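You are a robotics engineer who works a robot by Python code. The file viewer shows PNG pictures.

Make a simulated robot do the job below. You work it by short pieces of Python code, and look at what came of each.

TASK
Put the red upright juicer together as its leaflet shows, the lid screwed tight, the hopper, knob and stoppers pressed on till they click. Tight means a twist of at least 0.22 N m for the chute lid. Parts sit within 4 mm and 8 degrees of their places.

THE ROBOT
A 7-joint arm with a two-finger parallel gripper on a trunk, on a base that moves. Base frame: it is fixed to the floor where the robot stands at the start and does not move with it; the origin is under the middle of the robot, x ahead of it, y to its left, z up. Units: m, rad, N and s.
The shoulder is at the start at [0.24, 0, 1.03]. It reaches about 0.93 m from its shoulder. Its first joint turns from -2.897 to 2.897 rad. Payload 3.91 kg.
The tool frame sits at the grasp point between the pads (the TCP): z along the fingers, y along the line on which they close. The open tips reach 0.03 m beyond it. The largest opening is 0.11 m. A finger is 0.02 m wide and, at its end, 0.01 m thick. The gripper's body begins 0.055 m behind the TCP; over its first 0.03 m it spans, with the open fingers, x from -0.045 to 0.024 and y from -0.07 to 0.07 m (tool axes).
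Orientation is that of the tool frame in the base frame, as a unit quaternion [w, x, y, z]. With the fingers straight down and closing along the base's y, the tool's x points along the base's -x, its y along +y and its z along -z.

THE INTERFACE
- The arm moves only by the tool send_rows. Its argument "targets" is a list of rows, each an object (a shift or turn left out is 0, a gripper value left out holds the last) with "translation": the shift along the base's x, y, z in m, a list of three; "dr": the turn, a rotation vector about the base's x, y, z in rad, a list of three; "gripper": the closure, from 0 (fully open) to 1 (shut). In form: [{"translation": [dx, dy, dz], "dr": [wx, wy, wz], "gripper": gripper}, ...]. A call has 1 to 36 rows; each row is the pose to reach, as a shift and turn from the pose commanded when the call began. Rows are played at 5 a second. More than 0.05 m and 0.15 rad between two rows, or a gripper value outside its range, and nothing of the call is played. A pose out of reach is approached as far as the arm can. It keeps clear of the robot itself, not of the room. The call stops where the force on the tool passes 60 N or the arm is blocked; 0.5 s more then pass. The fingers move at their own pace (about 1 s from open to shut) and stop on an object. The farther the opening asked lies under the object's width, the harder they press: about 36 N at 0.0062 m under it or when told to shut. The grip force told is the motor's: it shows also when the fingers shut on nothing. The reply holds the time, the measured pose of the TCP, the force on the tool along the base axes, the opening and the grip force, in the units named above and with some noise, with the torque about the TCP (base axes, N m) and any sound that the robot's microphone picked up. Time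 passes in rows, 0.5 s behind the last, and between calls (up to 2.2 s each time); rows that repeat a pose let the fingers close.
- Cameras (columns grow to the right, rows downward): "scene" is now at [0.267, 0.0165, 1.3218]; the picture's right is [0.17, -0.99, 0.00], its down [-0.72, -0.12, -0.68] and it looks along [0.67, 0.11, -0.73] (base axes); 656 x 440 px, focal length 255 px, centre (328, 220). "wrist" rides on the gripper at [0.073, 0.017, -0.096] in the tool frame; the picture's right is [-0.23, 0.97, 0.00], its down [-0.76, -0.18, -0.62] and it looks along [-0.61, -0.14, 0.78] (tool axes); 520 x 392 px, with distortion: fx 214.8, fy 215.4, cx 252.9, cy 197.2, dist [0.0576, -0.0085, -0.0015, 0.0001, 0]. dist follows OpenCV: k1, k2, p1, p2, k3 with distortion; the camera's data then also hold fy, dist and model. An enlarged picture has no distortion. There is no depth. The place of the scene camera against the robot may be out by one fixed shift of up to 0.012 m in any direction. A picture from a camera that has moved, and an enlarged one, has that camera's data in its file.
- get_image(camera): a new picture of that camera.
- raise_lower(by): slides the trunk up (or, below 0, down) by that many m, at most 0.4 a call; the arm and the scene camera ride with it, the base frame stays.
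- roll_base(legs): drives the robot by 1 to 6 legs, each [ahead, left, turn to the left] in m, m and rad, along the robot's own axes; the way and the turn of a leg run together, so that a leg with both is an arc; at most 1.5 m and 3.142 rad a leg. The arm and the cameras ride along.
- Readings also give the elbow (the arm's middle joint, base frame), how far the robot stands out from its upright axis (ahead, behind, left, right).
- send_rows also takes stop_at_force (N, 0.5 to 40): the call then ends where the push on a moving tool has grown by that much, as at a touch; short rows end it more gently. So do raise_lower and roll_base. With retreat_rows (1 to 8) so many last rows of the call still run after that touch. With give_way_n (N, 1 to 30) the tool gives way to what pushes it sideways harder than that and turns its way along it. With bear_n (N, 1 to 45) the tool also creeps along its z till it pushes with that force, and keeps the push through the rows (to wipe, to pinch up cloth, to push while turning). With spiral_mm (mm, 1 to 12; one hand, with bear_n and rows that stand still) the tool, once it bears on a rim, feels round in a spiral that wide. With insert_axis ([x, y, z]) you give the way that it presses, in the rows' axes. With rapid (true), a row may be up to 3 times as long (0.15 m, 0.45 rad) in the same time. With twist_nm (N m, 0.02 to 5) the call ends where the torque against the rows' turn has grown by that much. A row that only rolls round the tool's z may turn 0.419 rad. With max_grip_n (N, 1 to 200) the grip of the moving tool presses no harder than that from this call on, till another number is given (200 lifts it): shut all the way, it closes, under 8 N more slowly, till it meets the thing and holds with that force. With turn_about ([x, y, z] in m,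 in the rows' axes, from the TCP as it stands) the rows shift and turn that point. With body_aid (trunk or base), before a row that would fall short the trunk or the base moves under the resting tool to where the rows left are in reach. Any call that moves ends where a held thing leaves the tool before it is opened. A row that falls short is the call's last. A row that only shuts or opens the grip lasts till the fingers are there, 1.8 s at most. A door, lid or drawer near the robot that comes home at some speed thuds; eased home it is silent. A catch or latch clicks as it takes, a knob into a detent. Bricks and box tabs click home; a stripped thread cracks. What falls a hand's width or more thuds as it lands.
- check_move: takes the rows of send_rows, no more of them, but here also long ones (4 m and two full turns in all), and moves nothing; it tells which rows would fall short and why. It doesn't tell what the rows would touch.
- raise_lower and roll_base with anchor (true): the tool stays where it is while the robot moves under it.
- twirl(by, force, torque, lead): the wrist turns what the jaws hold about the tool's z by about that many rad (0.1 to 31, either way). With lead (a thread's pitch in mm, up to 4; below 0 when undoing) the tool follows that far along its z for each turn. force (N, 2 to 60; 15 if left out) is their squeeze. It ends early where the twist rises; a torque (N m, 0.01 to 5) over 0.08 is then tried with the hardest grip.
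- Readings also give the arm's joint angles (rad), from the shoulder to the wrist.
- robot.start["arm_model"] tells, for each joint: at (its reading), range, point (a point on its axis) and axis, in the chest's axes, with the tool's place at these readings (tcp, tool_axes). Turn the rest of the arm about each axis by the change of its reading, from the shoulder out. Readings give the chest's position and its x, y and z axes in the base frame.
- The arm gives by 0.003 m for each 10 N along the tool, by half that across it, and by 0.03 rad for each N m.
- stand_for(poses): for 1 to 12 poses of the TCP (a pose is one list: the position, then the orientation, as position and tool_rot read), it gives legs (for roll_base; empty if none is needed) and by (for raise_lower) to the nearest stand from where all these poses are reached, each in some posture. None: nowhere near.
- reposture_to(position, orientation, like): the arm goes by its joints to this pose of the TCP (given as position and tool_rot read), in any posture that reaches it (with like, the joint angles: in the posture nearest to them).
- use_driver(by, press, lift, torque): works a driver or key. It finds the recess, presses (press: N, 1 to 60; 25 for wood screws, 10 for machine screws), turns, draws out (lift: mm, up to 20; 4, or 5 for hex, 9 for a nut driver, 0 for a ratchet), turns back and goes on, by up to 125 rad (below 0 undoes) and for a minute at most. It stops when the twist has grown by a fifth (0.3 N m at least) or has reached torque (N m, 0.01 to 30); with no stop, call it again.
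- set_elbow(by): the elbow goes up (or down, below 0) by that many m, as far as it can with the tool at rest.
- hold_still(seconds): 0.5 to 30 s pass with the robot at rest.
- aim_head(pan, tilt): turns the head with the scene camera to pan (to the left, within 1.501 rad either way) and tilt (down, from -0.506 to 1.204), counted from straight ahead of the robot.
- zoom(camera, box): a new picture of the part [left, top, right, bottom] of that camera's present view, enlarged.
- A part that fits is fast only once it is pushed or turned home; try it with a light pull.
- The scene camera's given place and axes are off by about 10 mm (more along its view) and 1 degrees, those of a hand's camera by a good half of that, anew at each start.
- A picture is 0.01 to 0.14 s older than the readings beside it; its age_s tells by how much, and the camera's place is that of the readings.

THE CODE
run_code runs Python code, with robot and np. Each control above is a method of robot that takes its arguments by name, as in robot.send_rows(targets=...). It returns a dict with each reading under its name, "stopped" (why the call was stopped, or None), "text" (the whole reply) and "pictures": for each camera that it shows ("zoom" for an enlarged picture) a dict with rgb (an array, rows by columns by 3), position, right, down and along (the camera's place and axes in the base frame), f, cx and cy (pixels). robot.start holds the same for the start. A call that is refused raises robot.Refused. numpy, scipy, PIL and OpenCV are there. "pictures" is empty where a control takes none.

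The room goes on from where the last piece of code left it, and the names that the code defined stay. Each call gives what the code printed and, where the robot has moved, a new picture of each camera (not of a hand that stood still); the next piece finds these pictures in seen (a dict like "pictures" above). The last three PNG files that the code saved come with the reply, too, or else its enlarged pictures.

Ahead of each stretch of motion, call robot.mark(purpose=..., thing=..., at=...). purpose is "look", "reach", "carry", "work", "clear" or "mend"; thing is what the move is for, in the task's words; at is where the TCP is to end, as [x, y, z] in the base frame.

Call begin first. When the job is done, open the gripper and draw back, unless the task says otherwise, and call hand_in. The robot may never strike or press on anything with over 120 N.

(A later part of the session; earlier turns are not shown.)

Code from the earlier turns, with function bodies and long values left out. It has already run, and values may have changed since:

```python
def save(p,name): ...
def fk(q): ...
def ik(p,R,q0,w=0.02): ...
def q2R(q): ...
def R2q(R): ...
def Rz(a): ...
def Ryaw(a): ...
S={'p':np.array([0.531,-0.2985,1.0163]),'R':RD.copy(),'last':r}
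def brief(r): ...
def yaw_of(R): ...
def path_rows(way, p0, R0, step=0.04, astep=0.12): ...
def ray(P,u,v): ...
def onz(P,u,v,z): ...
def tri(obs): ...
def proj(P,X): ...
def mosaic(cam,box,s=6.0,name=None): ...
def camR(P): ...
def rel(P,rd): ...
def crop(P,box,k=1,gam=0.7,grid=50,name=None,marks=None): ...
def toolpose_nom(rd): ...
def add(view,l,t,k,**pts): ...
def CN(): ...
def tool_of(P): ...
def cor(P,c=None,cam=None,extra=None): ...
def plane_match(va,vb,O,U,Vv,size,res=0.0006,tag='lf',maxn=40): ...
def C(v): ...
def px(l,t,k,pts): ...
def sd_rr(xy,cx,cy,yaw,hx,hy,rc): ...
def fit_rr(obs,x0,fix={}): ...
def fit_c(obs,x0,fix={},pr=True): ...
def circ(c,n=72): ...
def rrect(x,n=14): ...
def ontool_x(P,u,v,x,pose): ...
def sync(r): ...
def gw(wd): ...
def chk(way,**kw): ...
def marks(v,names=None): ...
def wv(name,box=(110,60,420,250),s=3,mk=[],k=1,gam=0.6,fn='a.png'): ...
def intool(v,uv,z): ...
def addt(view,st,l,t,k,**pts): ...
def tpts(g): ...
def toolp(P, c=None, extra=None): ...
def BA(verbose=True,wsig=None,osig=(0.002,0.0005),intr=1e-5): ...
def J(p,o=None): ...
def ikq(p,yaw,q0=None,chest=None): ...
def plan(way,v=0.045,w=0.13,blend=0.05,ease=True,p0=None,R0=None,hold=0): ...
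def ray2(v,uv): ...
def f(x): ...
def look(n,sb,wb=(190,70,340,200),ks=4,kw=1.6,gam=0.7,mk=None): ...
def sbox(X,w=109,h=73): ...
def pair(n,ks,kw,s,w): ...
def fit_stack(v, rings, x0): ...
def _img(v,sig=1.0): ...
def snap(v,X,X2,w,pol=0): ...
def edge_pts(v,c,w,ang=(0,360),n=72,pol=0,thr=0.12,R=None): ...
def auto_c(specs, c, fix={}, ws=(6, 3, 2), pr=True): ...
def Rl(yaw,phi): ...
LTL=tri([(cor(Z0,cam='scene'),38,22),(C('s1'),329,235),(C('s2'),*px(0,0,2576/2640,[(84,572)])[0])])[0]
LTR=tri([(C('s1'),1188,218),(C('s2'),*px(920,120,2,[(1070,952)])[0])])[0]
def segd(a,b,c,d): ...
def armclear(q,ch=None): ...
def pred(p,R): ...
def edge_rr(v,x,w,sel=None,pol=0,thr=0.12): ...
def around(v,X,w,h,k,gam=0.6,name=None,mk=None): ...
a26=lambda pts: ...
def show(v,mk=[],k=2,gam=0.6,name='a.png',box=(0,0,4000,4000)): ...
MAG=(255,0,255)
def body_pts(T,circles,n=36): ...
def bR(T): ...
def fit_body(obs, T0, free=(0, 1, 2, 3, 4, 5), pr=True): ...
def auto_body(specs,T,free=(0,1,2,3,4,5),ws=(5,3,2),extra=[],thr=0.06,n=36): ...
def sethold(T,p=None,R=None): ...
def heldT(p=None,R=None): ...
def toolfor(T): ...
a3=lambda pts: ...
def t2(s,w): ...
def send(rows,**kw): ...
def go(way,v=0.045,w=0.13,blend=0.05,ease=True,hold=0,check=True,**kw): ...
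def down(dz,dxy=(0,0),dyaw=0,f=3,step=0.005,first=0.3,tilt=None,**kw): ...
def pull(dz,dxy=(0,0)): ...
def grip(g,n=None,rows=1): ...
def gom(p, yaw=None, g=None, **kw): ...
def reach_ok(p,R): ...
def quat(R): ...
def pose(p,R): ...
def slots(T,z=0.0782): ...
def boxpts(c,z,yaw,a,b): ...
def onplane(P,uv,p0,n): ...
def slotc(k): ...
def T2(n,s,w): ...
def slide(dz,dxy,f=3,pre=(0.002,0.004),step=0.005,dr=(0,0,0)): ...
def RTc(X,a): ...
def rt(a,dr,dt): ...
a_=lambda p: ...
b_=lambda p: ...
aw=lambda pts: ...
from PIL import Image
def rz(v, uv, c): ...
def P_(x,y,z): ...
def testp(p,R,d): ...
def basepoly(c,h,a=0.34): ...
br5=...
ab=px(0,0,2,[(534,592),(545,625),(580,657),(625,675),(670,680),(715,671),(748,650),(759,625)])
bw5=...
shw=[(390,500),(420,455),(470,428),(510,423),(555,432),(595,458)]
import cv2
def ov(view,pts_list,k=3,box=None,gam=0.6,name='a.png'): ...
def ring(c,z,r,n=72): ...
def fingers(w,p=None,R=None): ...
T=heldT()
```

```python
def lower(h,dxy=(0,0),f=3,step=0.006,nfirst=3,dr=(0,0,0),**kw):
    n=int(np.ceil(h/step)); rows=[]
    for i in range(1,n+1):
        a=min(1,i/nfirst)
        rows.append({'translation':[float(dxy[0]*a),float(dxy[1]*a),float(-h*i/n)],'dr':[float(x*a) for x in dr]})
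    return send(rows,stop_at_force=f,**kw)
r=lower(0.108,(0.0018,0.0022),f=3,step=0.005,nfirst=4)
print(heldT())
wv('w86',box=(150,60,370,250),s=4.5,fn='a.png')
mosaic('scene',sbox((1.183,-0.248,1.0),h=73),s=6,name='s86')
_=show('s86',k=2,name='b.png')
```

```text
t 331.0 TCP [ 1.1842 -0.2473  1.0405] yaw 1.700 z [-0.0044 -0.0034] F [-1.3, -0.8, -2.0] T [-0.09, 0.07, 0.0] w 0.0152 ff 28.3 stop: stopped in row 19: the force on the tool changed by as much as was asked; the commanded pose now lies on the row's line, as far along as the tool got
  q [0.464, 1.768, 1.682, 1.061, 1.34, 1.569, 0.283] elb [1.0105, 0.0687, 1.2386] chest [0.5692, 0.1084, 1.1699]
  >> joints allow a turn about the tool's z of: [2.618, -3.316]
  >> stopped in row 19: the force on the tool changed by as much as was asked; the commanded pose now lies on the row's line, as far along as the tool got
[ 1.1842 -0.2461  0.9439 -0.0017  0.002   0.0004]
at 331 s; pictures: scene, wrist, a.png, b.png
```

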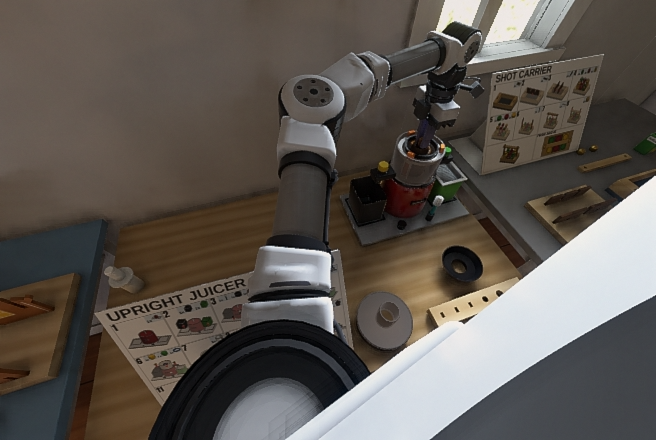

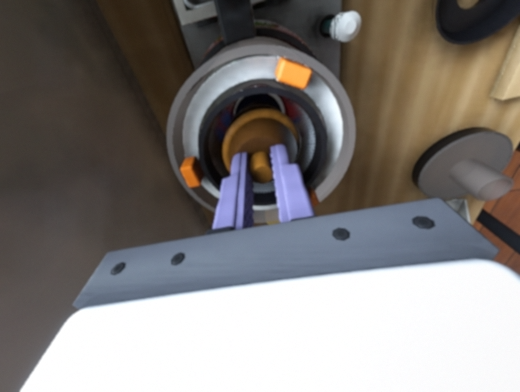

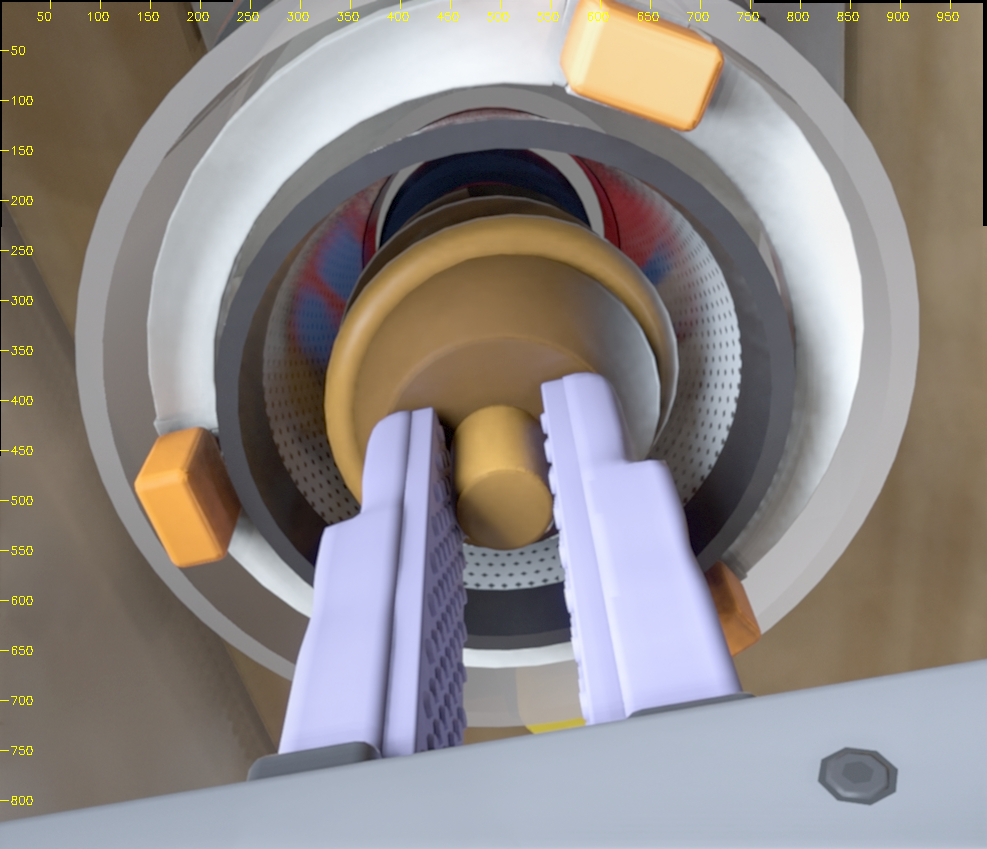

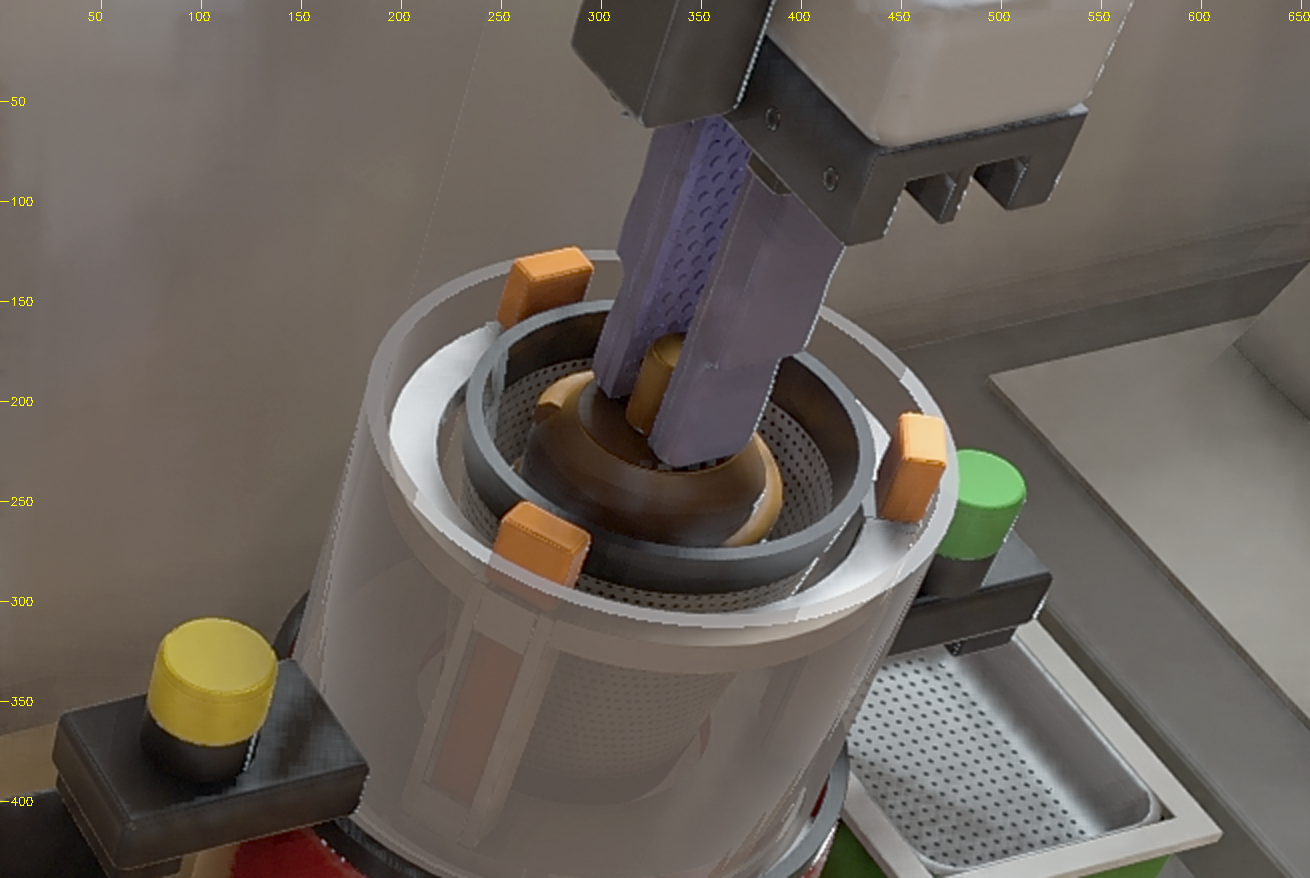

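```python
r=lower(0.03,(-0.0010,-0.0012),f=4,step=0.004,nfirst=1)
print(heldT())
wv('w87',box=(150,60,370,250),s=4.5,fn='a.png')
mosaic('scene',sbox((1.183,-0.248,1.0),h=73),s=6,name='s87')
_=show('s87',k=2,name='b.png')
```

```text
t 332.7 TCP [ 1.1823 -0.2472  1.0278] yaw 1.701 z [-0.0034 -0.0023] F [-0.1, 0.8, -1.7] T [-0.02, -0.01, -0.03] w 0.0152 ff 27.9 stop: stopped in row 6: the force on the tool changed by as much as was asked; the commanded pose now lies on the row's line, as far along as the tool got
  q [0.464, 1.754, 1.691, 1.07, 1.351, 1.555, 0.278] elb [1.0119, 0.0698, 1.2289] chest [0.5691, 0.1085, 1.1698]
  >> joints allow a turn about the tool's z of: [2.618, -3.316]
  >> stopped in row 6: the force on the tool changed by as much as was asked; the commanded pose now lies on the row's line, as far along as the tool got
[ 1.1823 -0.2459  0.9311 -0.0006  0.001   0.0013]
at 333 s; pictures: scene, wrist, a.png, b.png
```

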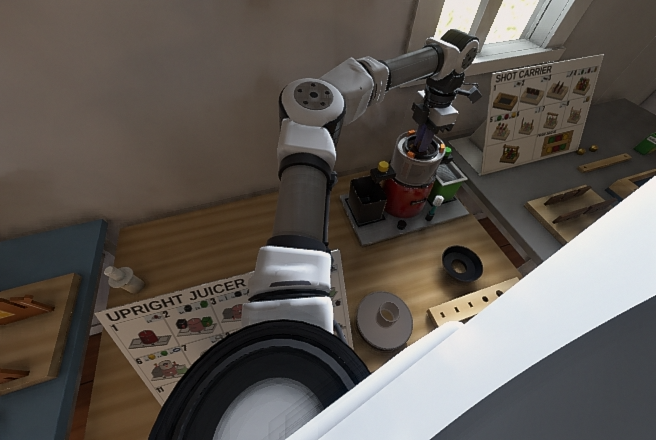

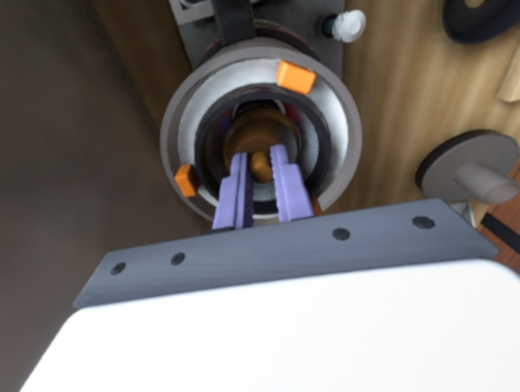

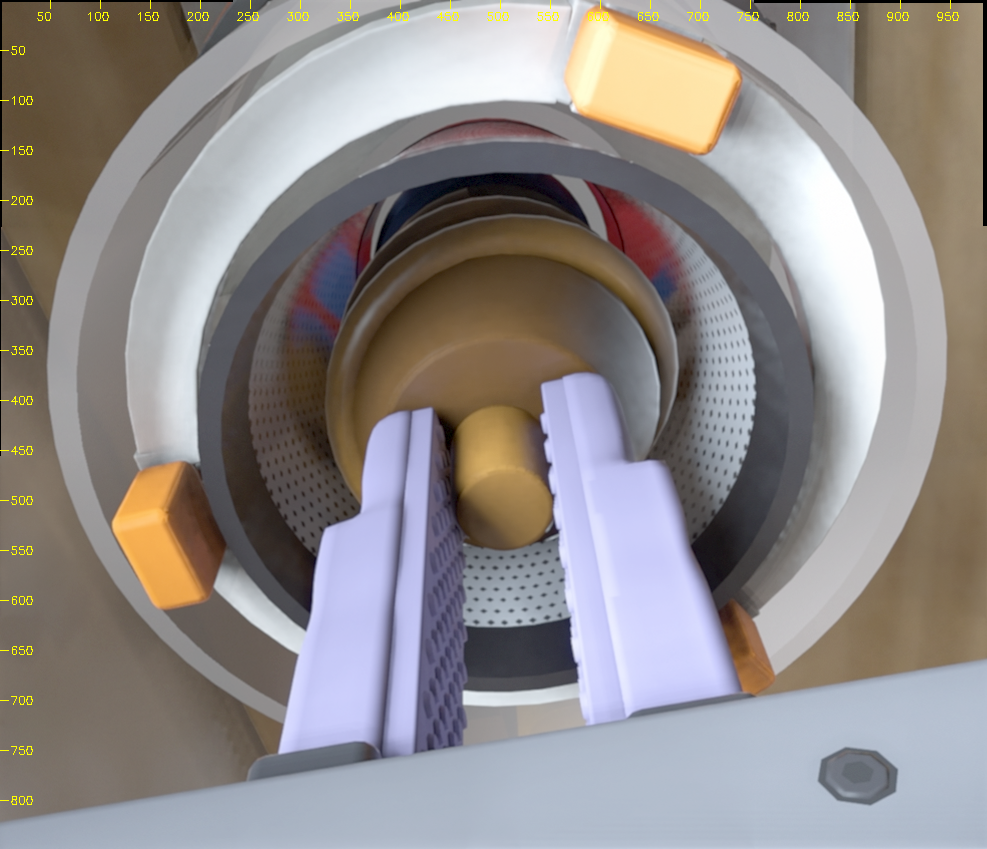

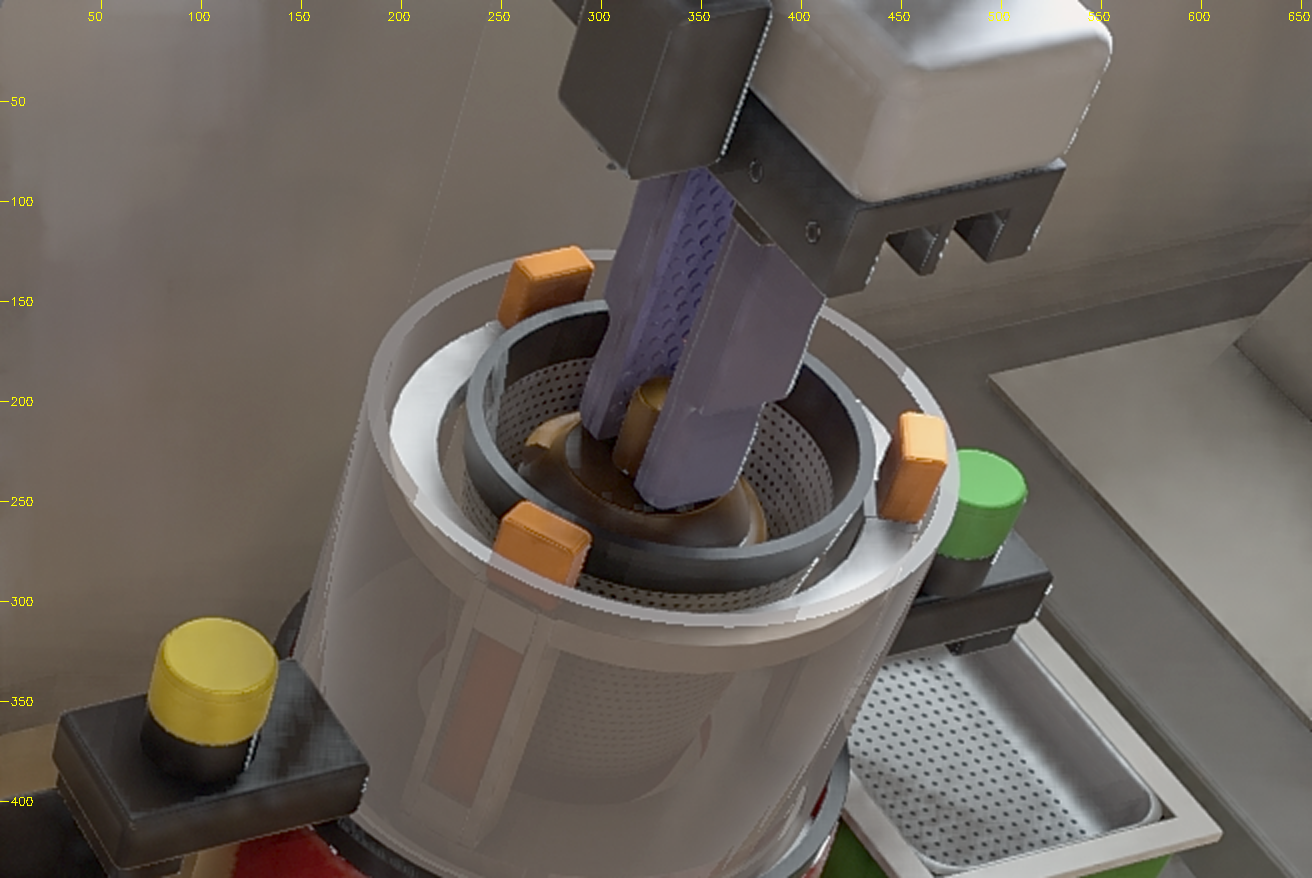

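```python
mosaic('scene',(205,325,305,400),s=6,name='s87L') if False else None
_=show('s1',k=7,name='a.png',box=(420,680,590,790))
_=show('s1',k=7,name='b.png',box=(1030,640,1170,760))
```

```text
at 333 s; pictures: a.png, b.png
```

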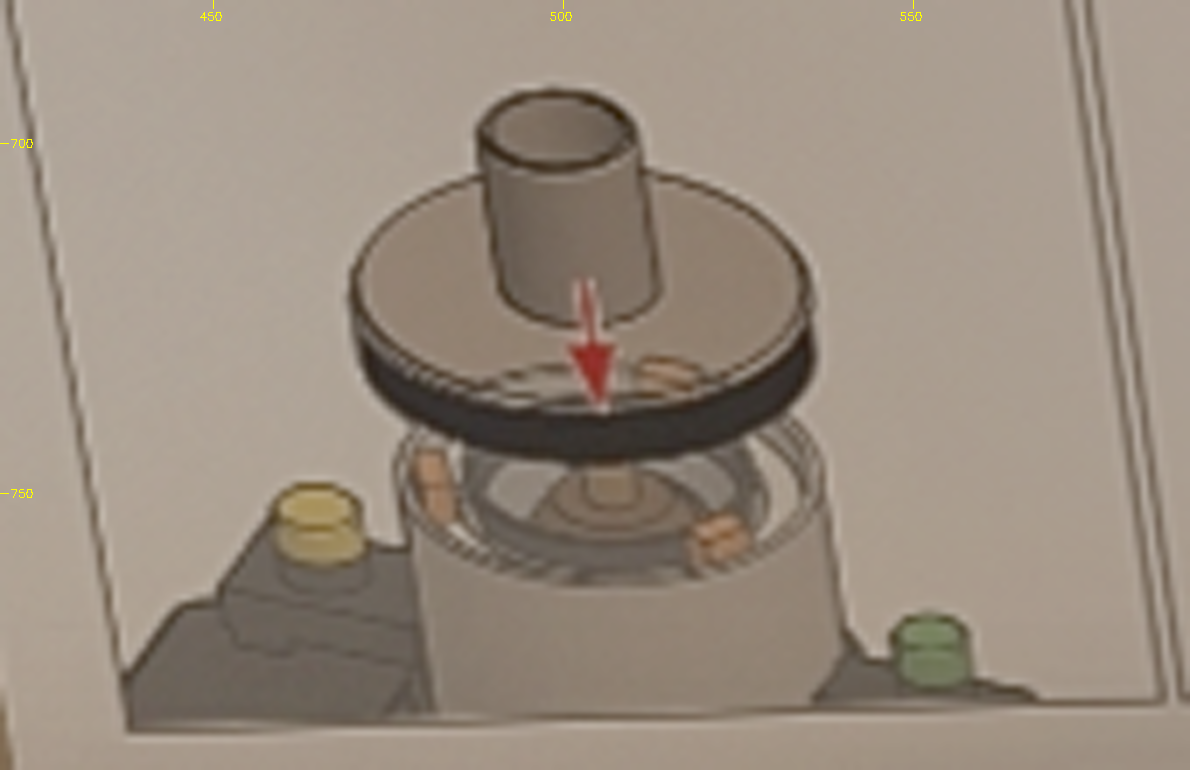

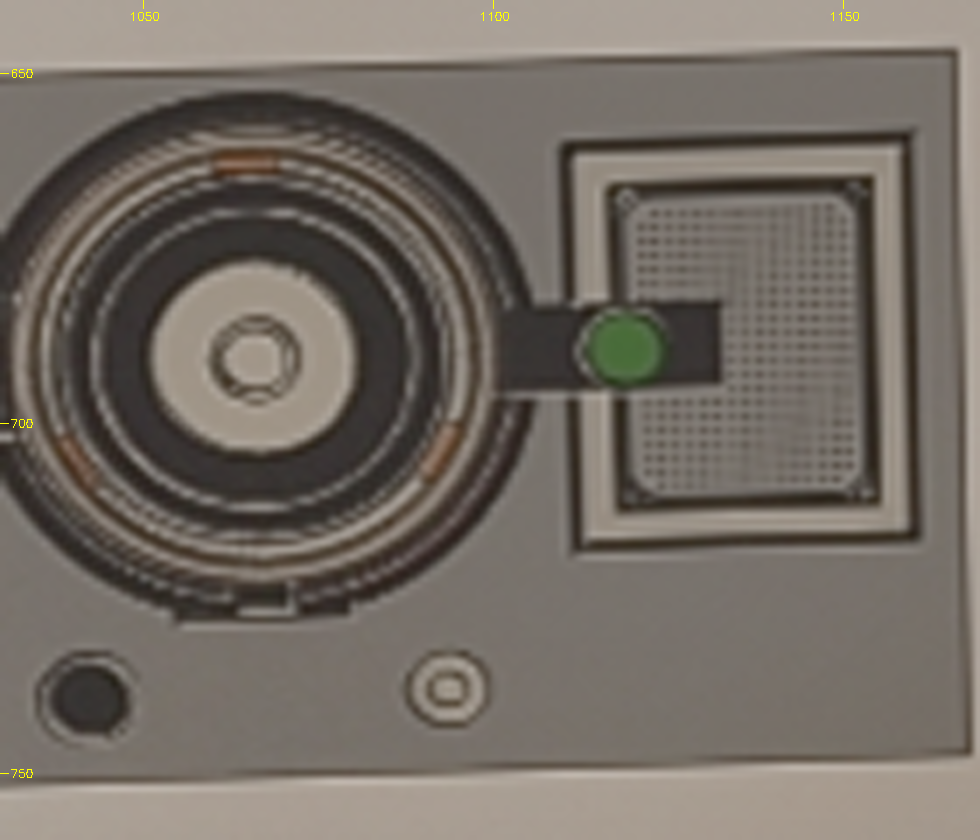

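```python
LID=np.array([0.8132,-0.0667])
for p_ in [(1.0,-0.2,1.05),(0.90,-0.15,0.96),(0.845,-0.11,0.90),(LID[0],LID[1],0.86),(LID[0],LID[1],0.835)]:
    print(p_,pred(np.array(p_),Ryaw(2.2)))
way=[((1.1823,-0.2472,1.075),None,None),((0.95,-0.2,1.04),2.0,gw(0.08)),((0.845,-0.11,0.90),2.2,gw(0.08)),((LID[0],LID[1],0.835),2.2,None)]
chk(way,v=0.045,blend=[0.02,0.1,0.03])
print(robot.start['arm_model'])
```

```text
(1.0, -0.2, 1.05) (array([ 0.2 ,  1.92,  1.61,  1.85,  1.25,  1.44, -0.73]), {'elbow': array([1.003, 0.16 , 1.291]), 'upper': np.float64(0.216), 'fore': np.float64(0.287), 'elb': np.float64(0.291), 'wrist': np.float64(0.307)})
(0.9, -0.15, 0.96) (array([ 0.15,  1.83,  1.72,  2.24,  1.45,  1.3 , -1.05]), {'elbow': array([1.011, 0.181, 1.259]), 'upper': np.float64(0.202), 'fore': np.float64(0.2), 'elb': np.float64(0.266), 'wrist': np.float64(0.204)})
(0.845, -0.11, 0.9) (array([ 0.14,  1.72,  1.85,  2.42,  1.68,  1.27, -1.26]), {'elbow': array([1.019, 0.188, 1.215]), 'upper': np.float64(0.18), 'fore': np.float64(0.132), 'elb': np.float64(0.232), 'wrist': np.float64(0.162)})
(np.float64(0.8132), np.float64(-0.0667), 0.86) (array([ 0.08,  1.62,  1.99,  2.55,  1.9 ,  1.3 , -1.36]), {'elbow': array([1.018, 0.212, 1.171]), 'upper': np.float64(0.157), 'fore': np.float64(0.078), 'elb': np.float64(0.198), 'wrist': np.float64(0.14)})
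(np.float64(0.8132), np.float64(-0.0667), 0.835) (array([ 0.08,  1.56,  2.06,  2.51,  1.98,  1.31, -1.35]), {'elbow': array([1.017, 0.212, 1.148]), 'upper': np.float64(0.144), 'fore': np.float64(0.054), 'elb': np.float64(0.181), 'wrist': np.float64(0.14)})
14 rows: every row is in reach
{'at': [-0.16912, 1.66784, 1.11631, 1.96437, 1.29085, 1.94587, 1.2706], 'range': [[-2.86234, 2.86234], [-1.15192, 2.16421], [-2.56563, 2.56563], [0.03491, 2.56563], [-2.86234, 2.86234], [-2.00713, 2.00713], [-3.00197, 3.00197]], 'point': [[0.1, 0.0, 0.1], [0.1, 0.0, 0.0], [0.206, 0.0181, 0.0105], [0.4571, 0.0288, 0.0503], [0.4588, -0.0802, 0.1016], [0.3914, -0.2978, 0.1913], [0.3914, -0.2978, 0.1213]], 'axis': [[0.0, 0.0, -1.0], [0.1683, -0.9857, 0.0], [0.9811, 0.1675, 0.0968], [0.1596, -0.4182, -0.8942], [-0.2753, -0.8888, 0.3665], [0.9552, -0.2959, -0.0001], [-0.0001, 0.0, -1.0]], 'slides': [False, False, False, False, False, False, False], 'tcp': [0.3914, -0.2978, -0.0137], 'tool_axes': [[-1.0, 0.0001, 0.0001], [0.0001, 1.0, 0.0], [-0.0001, 0.0, -1.0]]}
at 333 s; pictures: scene, wrist
```

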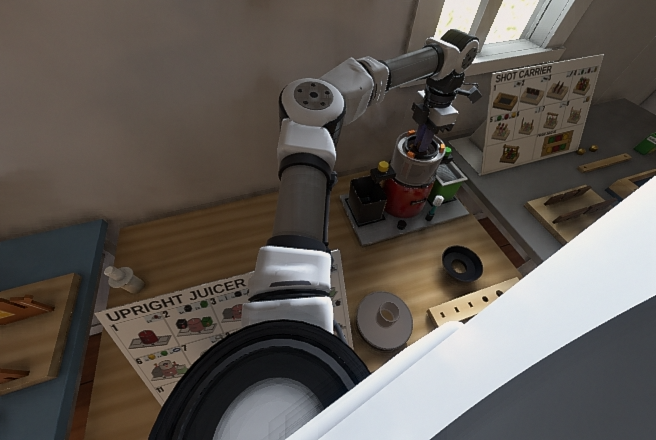

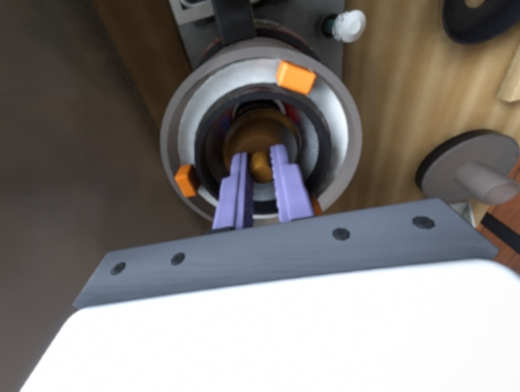

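```python
from scipy.spatial.transform import Rotation as Ro
from scipy.optimize import least_squares
AM=robot.start['arm_model']
_ax=np.array(AM['axis']);_ax/=np.linalg.norm(_ax,axis=1)[:,None]; _pt=np.array(AM['point']); _q0=np.array(AM['at']); _rg=np.array(AM['range'])
def FK2(q):
    ch=np.array(S['last']['chest position']); CA=np.array(S['last']['chest axes']).T
    R=np.eye(3); t=np.zeros(3); pts=[]
    for i in range(7):
        pts.append(ch+CA@(R@_pt[i]+t))
        Ri=Ro.from_rotvec(_ax[i]*(q[i]-_q0[i])).as_matrix()
        t=R@(_pt[i]-Ri@_pt[i])+t; R=R@Ri
    return ch+CA@(R@np.array(AM['tcp'])+t), CA@R@np.array(AM['tool_axes']).T, pts
p_,R_,pts=FK2(S['last']['joint angles']); print(p_,S['p'],np.round(pts,3))
def ik_el(p,R,ez,q):
    def f(x):
        a,b,pts=FK2(x); return np.r_[(a-p)*10,Ro.from_matrix(b@R.T).as_rotvec(),(pts[3][2]-ez)*3]
    s=least_squares(f,np.clip(q,_rg[:,0]+1e-3,_rg[:,1]-1e-3),bounds=(_rg[:,0],_rg[:,1])); return s.x,np.abs(s.fun).max()
for z in (0.845,0.83):
  q=np.array([0.08,1.56,2.06,2.51,1.98,1.31,-1.35])
  for ez in (1.15,1.2,1.25,1.3,1.35,1.4):
    q,e=ik_el(np.array([LID[0],LID[1],z]),Ryaw(2.2),ez,q); print(z,ez,np.round(q,2),round(e,4),armclear(q))
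```

```text
[ 1.185  -0.2474  1.0282] [ 1.1823 -0.2472  1.0278] [[ 0.663  0.143  1.27 ]
 [ 0.663  0.143  1.17 ]
 [ 0.768  0.132  1.19 ]
 [ 1.012  0.07   1.231]
 [ 1.089 -0.022  1.237]
 [ 1.185 -0.247  1.233]
 [ 1.185 -0.247  1.163]]
0.845 1.15 [ 0.07  1.56  2.02  2.53  1.96  1.33 -1.35] 0.0 {'elbow': array([1.017, 0.215, 1.15 ]), 'upper': np.float64(0.144), 'fore': np.float64(0.06), 'elb': np.float64(0.182), 'wrist': np.float64(0.14)}
0.845 1.2 [ 0.14  1.7   2.08  2.53  1.92  1.18 -1.41] 0.0 {'elbow': array([1.02 , 0.189, 1.2  ]), 'upper': np.float64(0.176), 'fore': np.float64(0.08), 'elb': np.float64(0.221), 'wrist': np.float64(0.14)}
0.845 1.25 [ 0.23  1.85  2.15  2.53  1.9   1.01 -1.48] 0.0 {'elbow': array([1.015, 0.157, 1.25 ]), 'upper': np.float64(0.204), 'fore': np.float64(0.099), 'elb': np.float64(0.259), 'wrist': np.float64(0.14)}
0.845 1.3 [ 0.35  2.    2.25  2.53  1.88  0.83 -1.55] 0.0 {'elbow': array([0.999, 0.117, 1.3  ]), 'upper': np.float64(0.229), 'fore': np.float64(0.116), 'elb': np.float64(0.296), 'wrist': np.float64(0.14)}
0.845 1.35 [ 0.53  2.16  2.41  2.53  1.89  0.62 -1.65] 0.002 {'elbow': array([0.967, 0.066, 1.349]), 'upper': np.float64(0.252), 'fore': np.float64(0.132), 'elb': np.float64(0.333), 'wrist': np.float64(0.14)}
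0.845 1.4 [ 0.53  2.16  2.41  2.53  1.89  0.62 -1.65] 0.1518 {'elbow': array([0.967, 0.067, 1.349]), 'upper': np.float64(0.252), 'fore': np.float64(0.132), 'elb': np.float64(0.333), 'wrist': np.float64(0.14)}
0.83 1.15 [ 0.09  1.56  2.08  2.51  1.99  1.29 -1.36] 0.0 {'elbow': array([1.018, 0.208, 1.15 ]), 'upper': np.float64(0.145), 'fore': np.float64(0.051), 'elb': np.float64(0.183), 'wrist': np.float64(0.14)}
0.83 1.2 [ 0.17  1.71  2.14  2.51  1.97  1.13 -1.43] 0.0 {'elbow': array([1.022, 0.179, 1.2  ]), 'upper': np.float64(0.177), 'fore': np.float64(0.072), 'elb': np.float64(0.221), 'wrist': np.float64(0.14)}
0.83 1.25 [ 0.28  1.85  2.22  2.51  1.94  0.97 -1.51] 0.0 {'elbow': array([1.016, 0.142, 1.25 ]), 'upper': np.float64(0.205), 'fore': np.float64(0.092), 'elb': np.float64(0.258), 'wrist': np.float64(0.14)}
0.83 1.3 [ 0.42  2.01  2.33  2.51  1.94  0.78 -1.61] 0.0 {'elbow': array([0.997, 0.097, 1.3  ]), 'upper': np.float64(0.231), 'fore': np.float64(0.111), 'elb': np.float64(0.295), 'wrist': np.float64(0.14)}
0.83 1.35 [ 0.62  2.16  2.51  2.51  1.98  0.56 -1.75] 0.0075 {'elbow': array([0.961, 0.04 , 1.347]), 'upper': np.float64(0.253), 'fore': np.float64(0.128), 'elb': np.float64(0.33), 'wrist': np.float64(0.14)}
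0.83 1.4 [ 0.62  2.16  2.51  2.51  1.97  0.56 -1.74] 0.1573 {'elbow': array([0.961, 0.041, 1.348]), 'upper': np.float64(0.253), 'fore': np.float64(0.128), 'elb': np.float64(0.33), 'wrist': np.float64(0.14)}
at 333 s; pictures: none, as the robot has not moved
```

```python
robot.mark(purpose='clear',thing='auger',at=[1.182,-0.247,1.08])
g=gw(0.032)
r=send([{'gripper':g},{'translation':[0,0,0.012],'gripper':g},{'translation':[0,0,0.035],'gripper':g},{'translation':[-0.004,0.001,0.052],'gripper':g}])
wv('w88',box=(150,60,370,250),s=4.5,fn='a.png')
S['cmd']=None
robot.mark(purpose='reach',thing='chute lid',at=[LID[0],LID[1],0.845])
way=[((0.97,-0.21,1.06),2.0,gw(0.075)),((0.842,-0.106,0.90),2.2,gw(0.075))]
r=go(way,v=0.045,blend=0.1)
print(armclear(S['last']['joint angles']))
wv('w89',box=(130,40,390,240),s=4,fn='b.png')
mosaic('scene',sbox((1.183,-0.248,1.0),h=73),s=6,name='s89j')
_=show('s89j',k=2,name='c.png')
```

```text
t 335.1 TCP [ 1.1793 -0.2482  1.0785] yaw 1.702 z [-0.0021 -0.0004] F [-0.6, 0.3, -0.4] T [0.02, 0.0, -0.01] w 0.0321 ff 0.1 stop: None
  q [0.471, 1.817, 1.653, 1.045, 1.314, 1.623, 0.283] elb [1.0062, 0.0681, 1.2543] chest [0.5692, 0.1084, 1.1699]
  >> joints allow a turn about the tool's z of: [2.618, -3.316]
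  meas-cmd mm [ 1.1 -2.  -1.3] [ 0.0019 -0.0013  0.0008]
t 337.9 TCP [ 0.8404 -0.1054  0.9012] yaw 2.194 z [0.0023 0.0002] F [-0.8, -0.8, -0.5] T [0.0, 0.0, -0.01] w 0.0747 ff 0.2 stop: None
  q [0.159, 1.82, 1.894, 2.442, 1.656, 1.176, -1.276] elb [1.0133, 0.1769, 1.2466] chest [0.5692, 0.1084, 1.1699]
  >> joints allow a turn about the tool's z of: [4.189, -1.745]
  meas-cmd mm [-1.6  0.6  1.2] [ 0.0002 -0.0023 -0.0057]
{'elbow': array([1.014, 0.179, 1.248]), 'upper': np.float64(0.199), 'fore': np.float64(0.142), 'elb': np.float64(0.257), 'wrist': np.float64(0.159)}
at 338 s; pictures: scene, wrist, a.png, b.png, c.png
```

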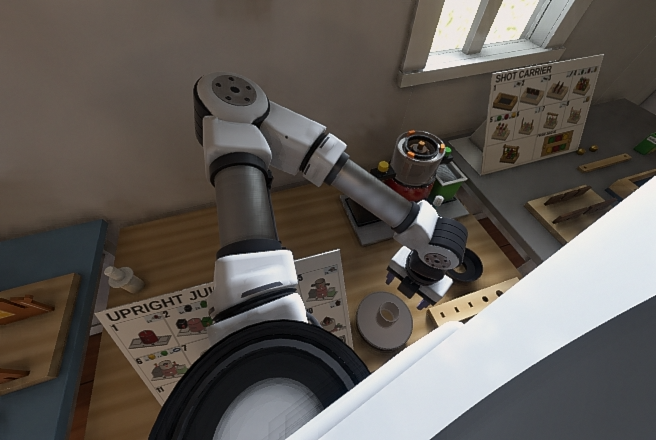

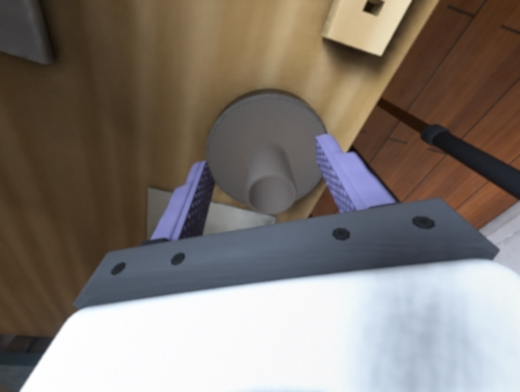

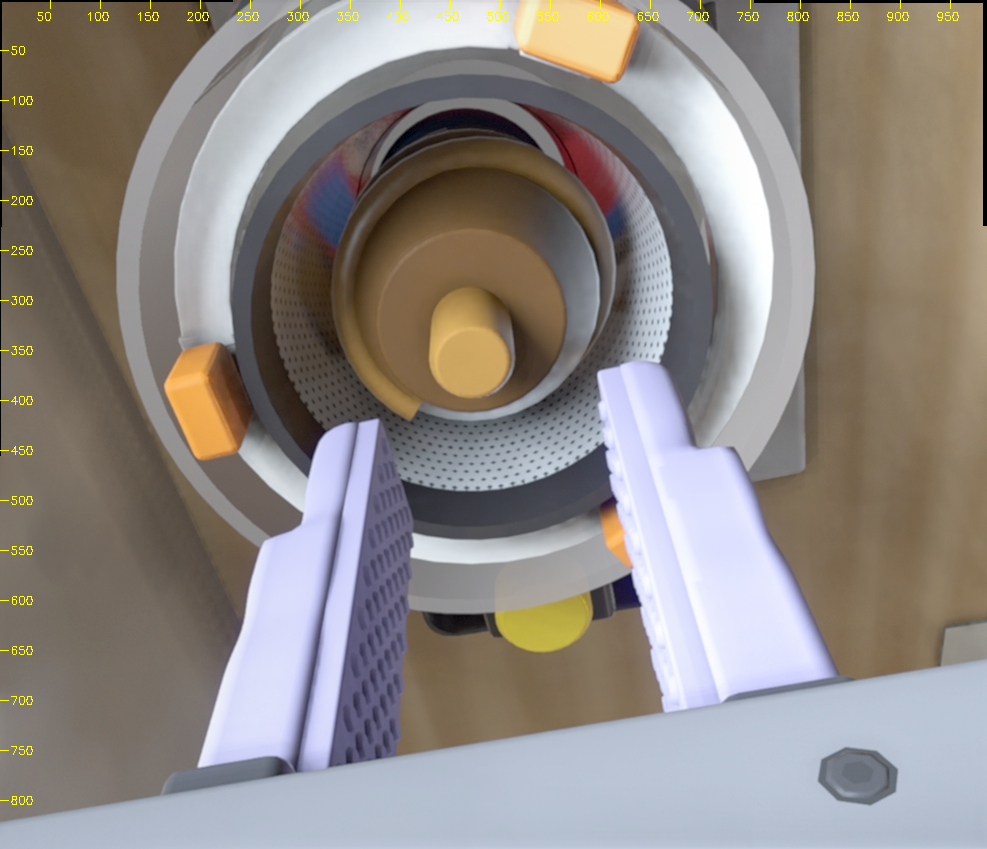

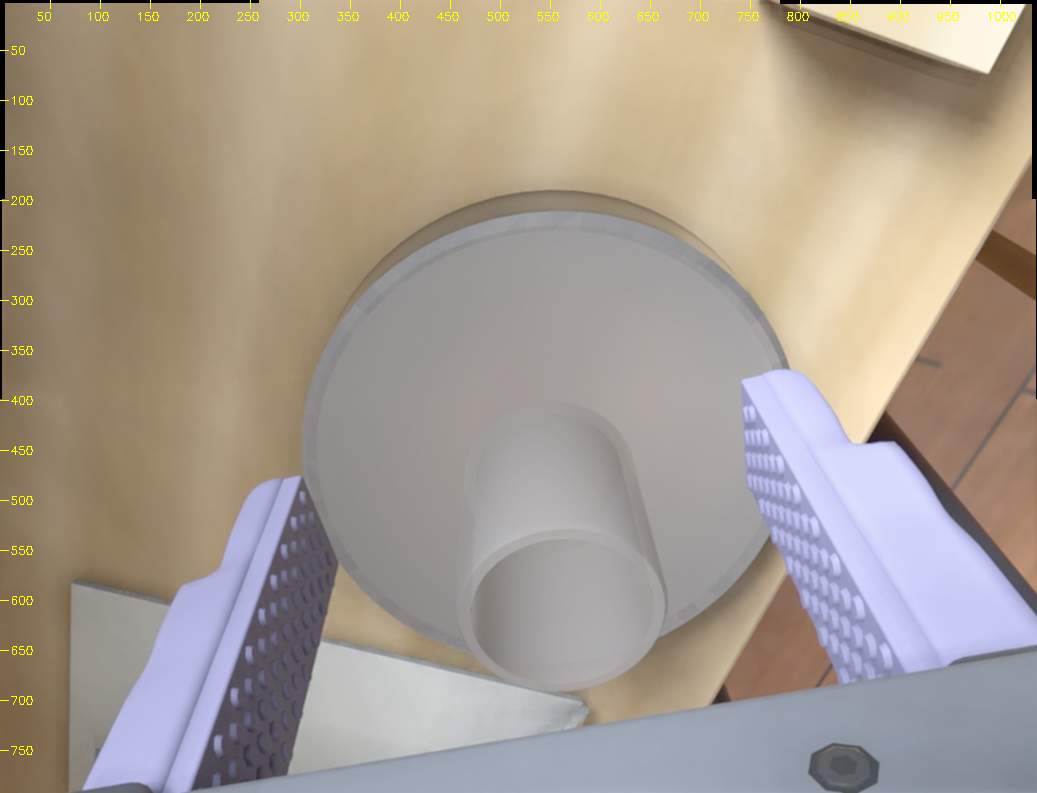

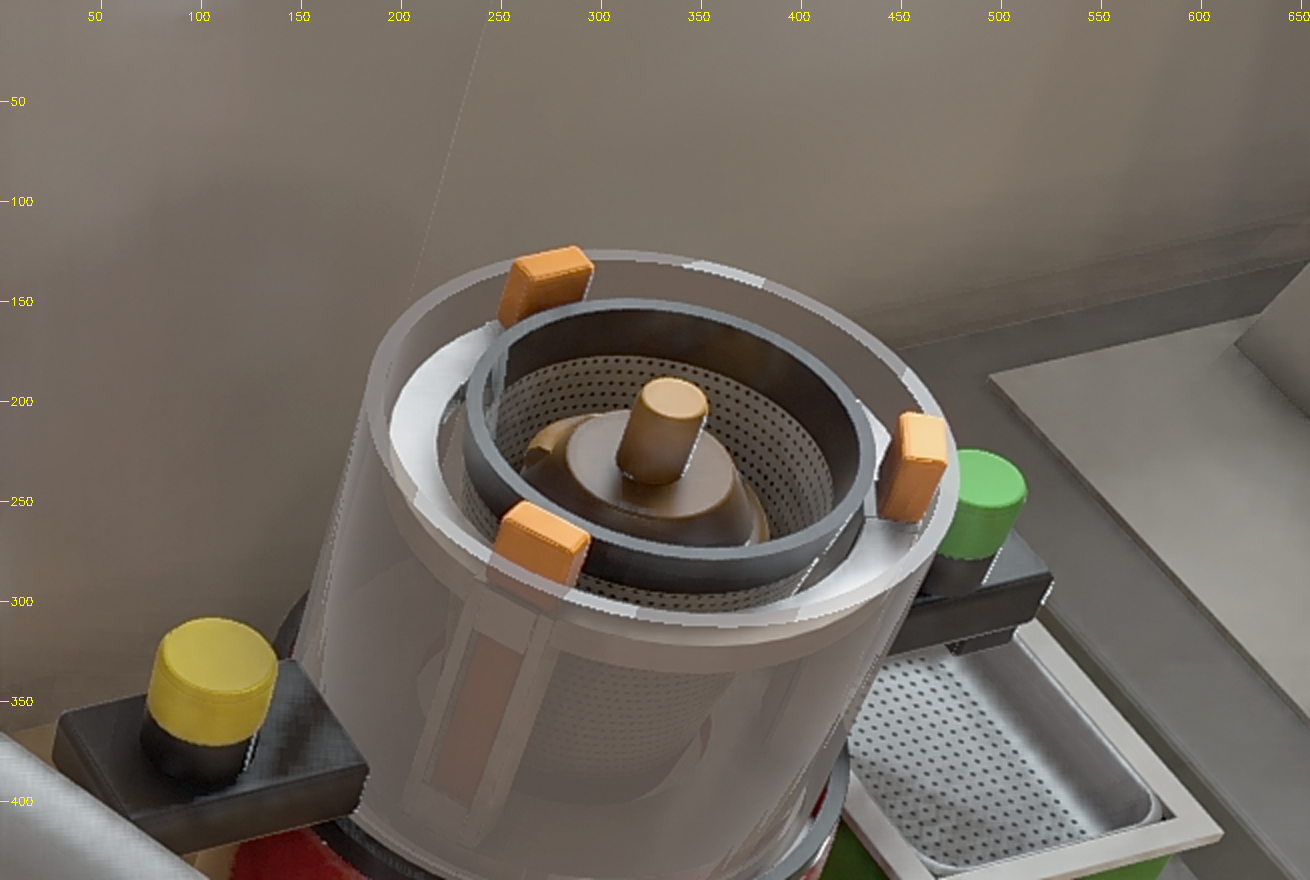

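```python
print('auger pin',np.round(tri([(C('w88'),471,361),(C('s89j'),337,199)])[0],4))
lw=[(302,450),(318,360),(370,280),(460,226),(560,211),(660,229),(740,286),(785,355),(345,565),(400,620),(720,600),(765,545)]
a=fit_c([('w89',lw)],[0.813,-0.067,0.7827,0.071],fix={'z':0.7827})
cw=[(458,610),(475,568),(515,538),(565,529),(620,541),(655,573),(666,610),(650,652),(610,682),(520,682),(478,655)]
a=fit_c([('w89',cw)],[0.813,-0.067,0.8486,0.0236],fix={'z':0.8486})
lb=[(400,243),(470,205),(555,190),(640,203),(710,243)]
a=fit_c([('w89',lb)],[0.813,-0.067,0.759,0.071],fix={'z':0.759,'r':0.071})
mosaic('scene',sbox((0.813,-0.067,0.82),h=90),s=6,name='s89')
_=show('s89',k=2,name='a.png')
print(pred(np.array([LID[0],LID[1],0.845]),Ryaw(2.2)))
```

```text
auger pin [ 1.1829 -0.2482  1.0118]
{'cx': 0.8128, 'cy': -0.066, 'z': 0.7827, 'r': 0.0706} res [-0.1  0.3  1.2  0.6 -0.3 -0.1 -0.7 -0.5 -1.1 -0.2  1.4  0.3]
{'cx': 0.8128, 'cy': -0.0655, 'z': 0.8486, 'r': 0.0234} res [ 0.4  0.3  0.3 -0.2 -0.3 -0.4  0.1  0.4  0.4 -1.1 -0.8]
{'cx': 0.812, 'cy': -0.0656, 'z': 0.759, 'r': 0.071} res [ 0.2 -0.1 -0.3  0.   0.1]
(array([ 0.16,  1.73,  2.09,  2.53,  1.92,  1.15, -1.42]), {'elbow': array([1.02 , 0.184, 1.208]), 'upper': np.float64(0.181), 'fore': np.float64(0.083), 'elb': np.float64(0.227), 'wrist': np.float64(0.14)})
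at 338 s; pictures: a.png
```

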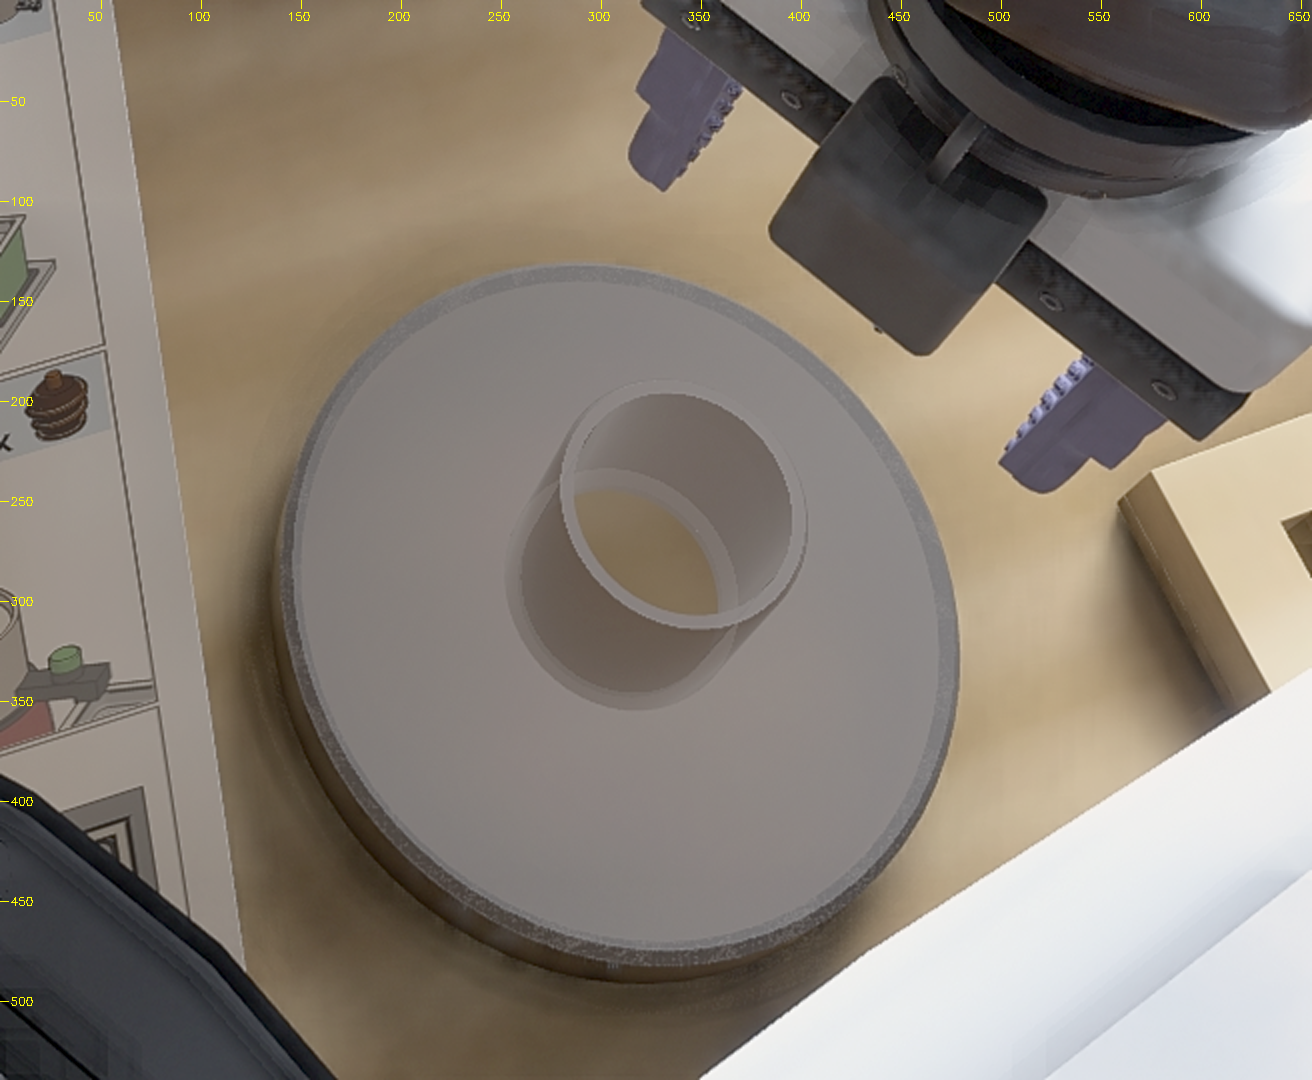

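```python
mosaic('scene',(290,130,480,310),s=4,name='s89w')
q=np.array(S['last']['joint angles']); p_,R_,pts=FK2(q)
seg=[pts[4]+(pts[5]-pts[4])*t for t in np.linspace(0,1,25)]
ax=(pts[5]-pts[4]); ax/=np.linalg.norm(ax); cam=np.array(C('s89w')['position'])
side=[]
for X in seg:
    n=np.cross(ax,X-cam); n/=np.linalg.norm(n); side+= [X+0.04*n,X-0.04*n]
ov('s89w',[(seg,(255,0,255)),(side,(0,255,0)),([np.array(LTR)+[0,0,d] for d in (0,0.001)]+[np.array(LTR)+(np.array(LTL)-np.array(LTR))*t for t in np.linspace(0,0.2,20)],(255,0,0))],k=1.6)
qq=pred(np.array([0.8128,-0.066,0.847]),Ryaw(2.2))[0]; p_,R_,pts=FK2(qq)
d=[(np.linalg.norm(pts[4]+(pts[5]-pts[4])*t-np.array(LTR)),t) for t in np.linspace(0,1,21)]; print(min(d), np.round(pts,3))
```

```text
(np.float64(0.08315578588523033), np.float64(0.55)) [[ 0.663  0.143  1.27 ]
 [ 0.663  0.143  1.17 ]
 [ 0.767  0.165  1.187]
 [ 1.02   0.186  1.21 ]
 [ 0.972  0.092  1.151]
 [ 0.814 -0.065  1.051]
 [ 0.814 -0.065  0.981]]
at 338 s; pictures: a.png
```

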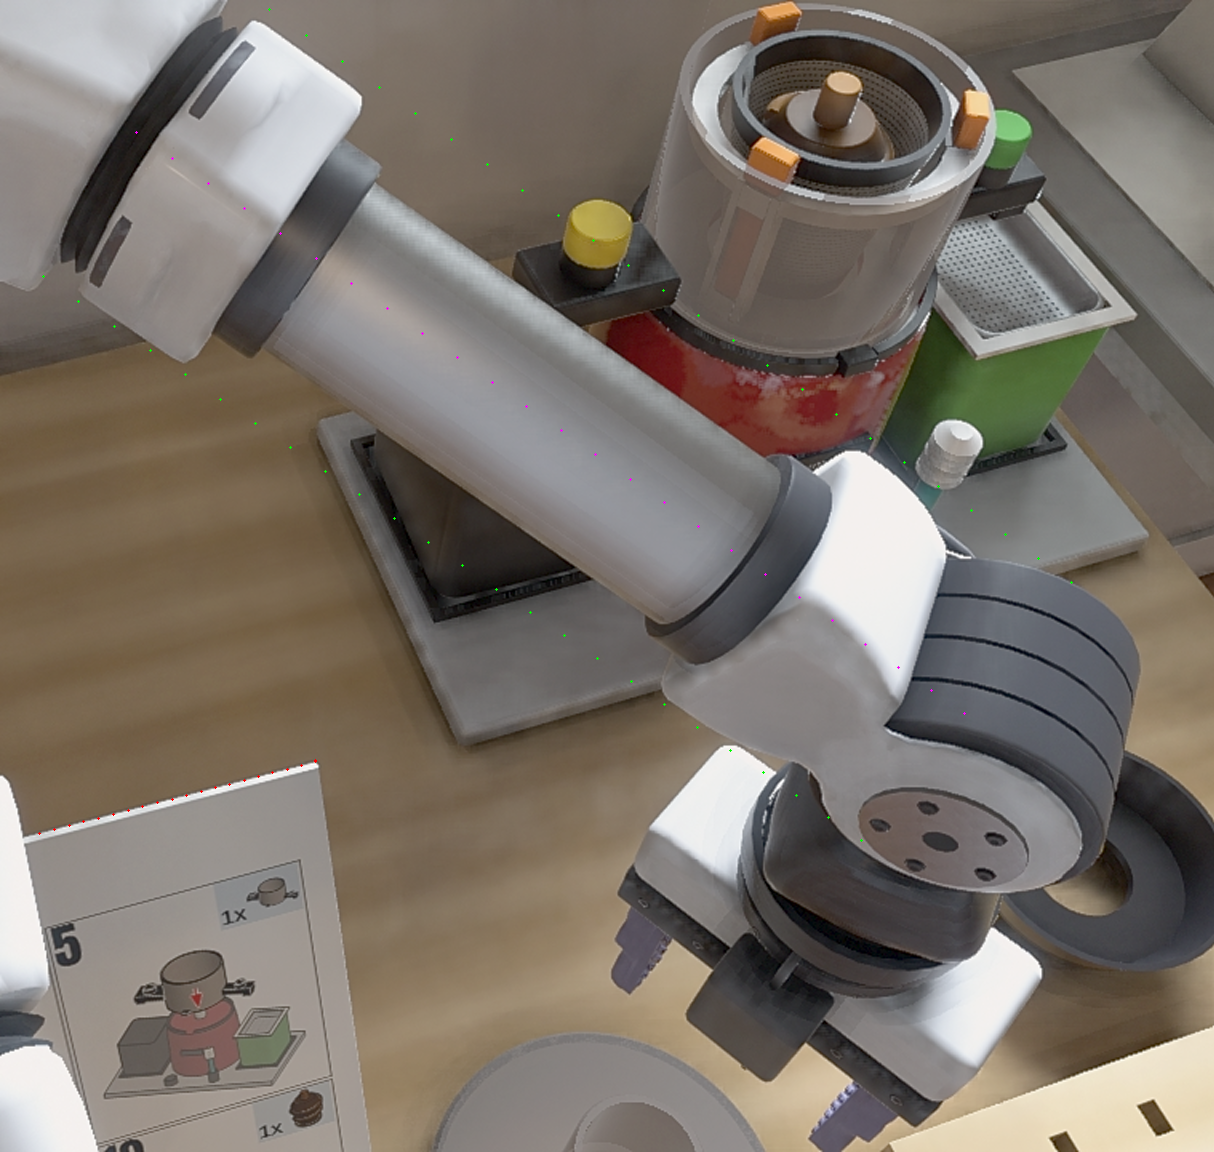

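```python
r=gom((0.8128,-0.066,0.846),2.2,gw(0.064),v=0.025)
print(armclear(S['last']['joint angles']))
wv('w90',box=(130,40,390,240),s=4,fn='a.png')
mosaic('scene',sbox((0.813,-0.067,0.82),h=90),s=6,name='s90')
_=show('s90',k=2,name='b.png')
```

```text
t 339.4 TCP [ 0.8148 -0.0666  0.8456] yaw 2.196 z [0.0031 0.0023] F [-1.4, 0.5, -0.1] T [0.02, 0.01, 0.01] w 0.0639 ff 0.2 stop: None
  q [0.152, 1.733, 2.089, 2.527, 1.916, 1.148, -1.41] elb [1.0185, 0.1862, 1.2135] chest [0.5692, 0.1084, 1.1699]
  >> joints allow a turn about the tool's z of: [4.538, -1.92]
  meas-cmd mm [0.4 0.1 0.8] [ 0.0024 -0.0031 -0.0044]
{'elbow': array([1.02 , 0.186, 1.211]), 'upper': np.float64(0.182), 'fore': np.float64(0.084), 'elb': np.float64(0.229), 'wrist': np.float64(0.138)}
at 339 s; pictures: scene, wrist, a.png, b.png
```

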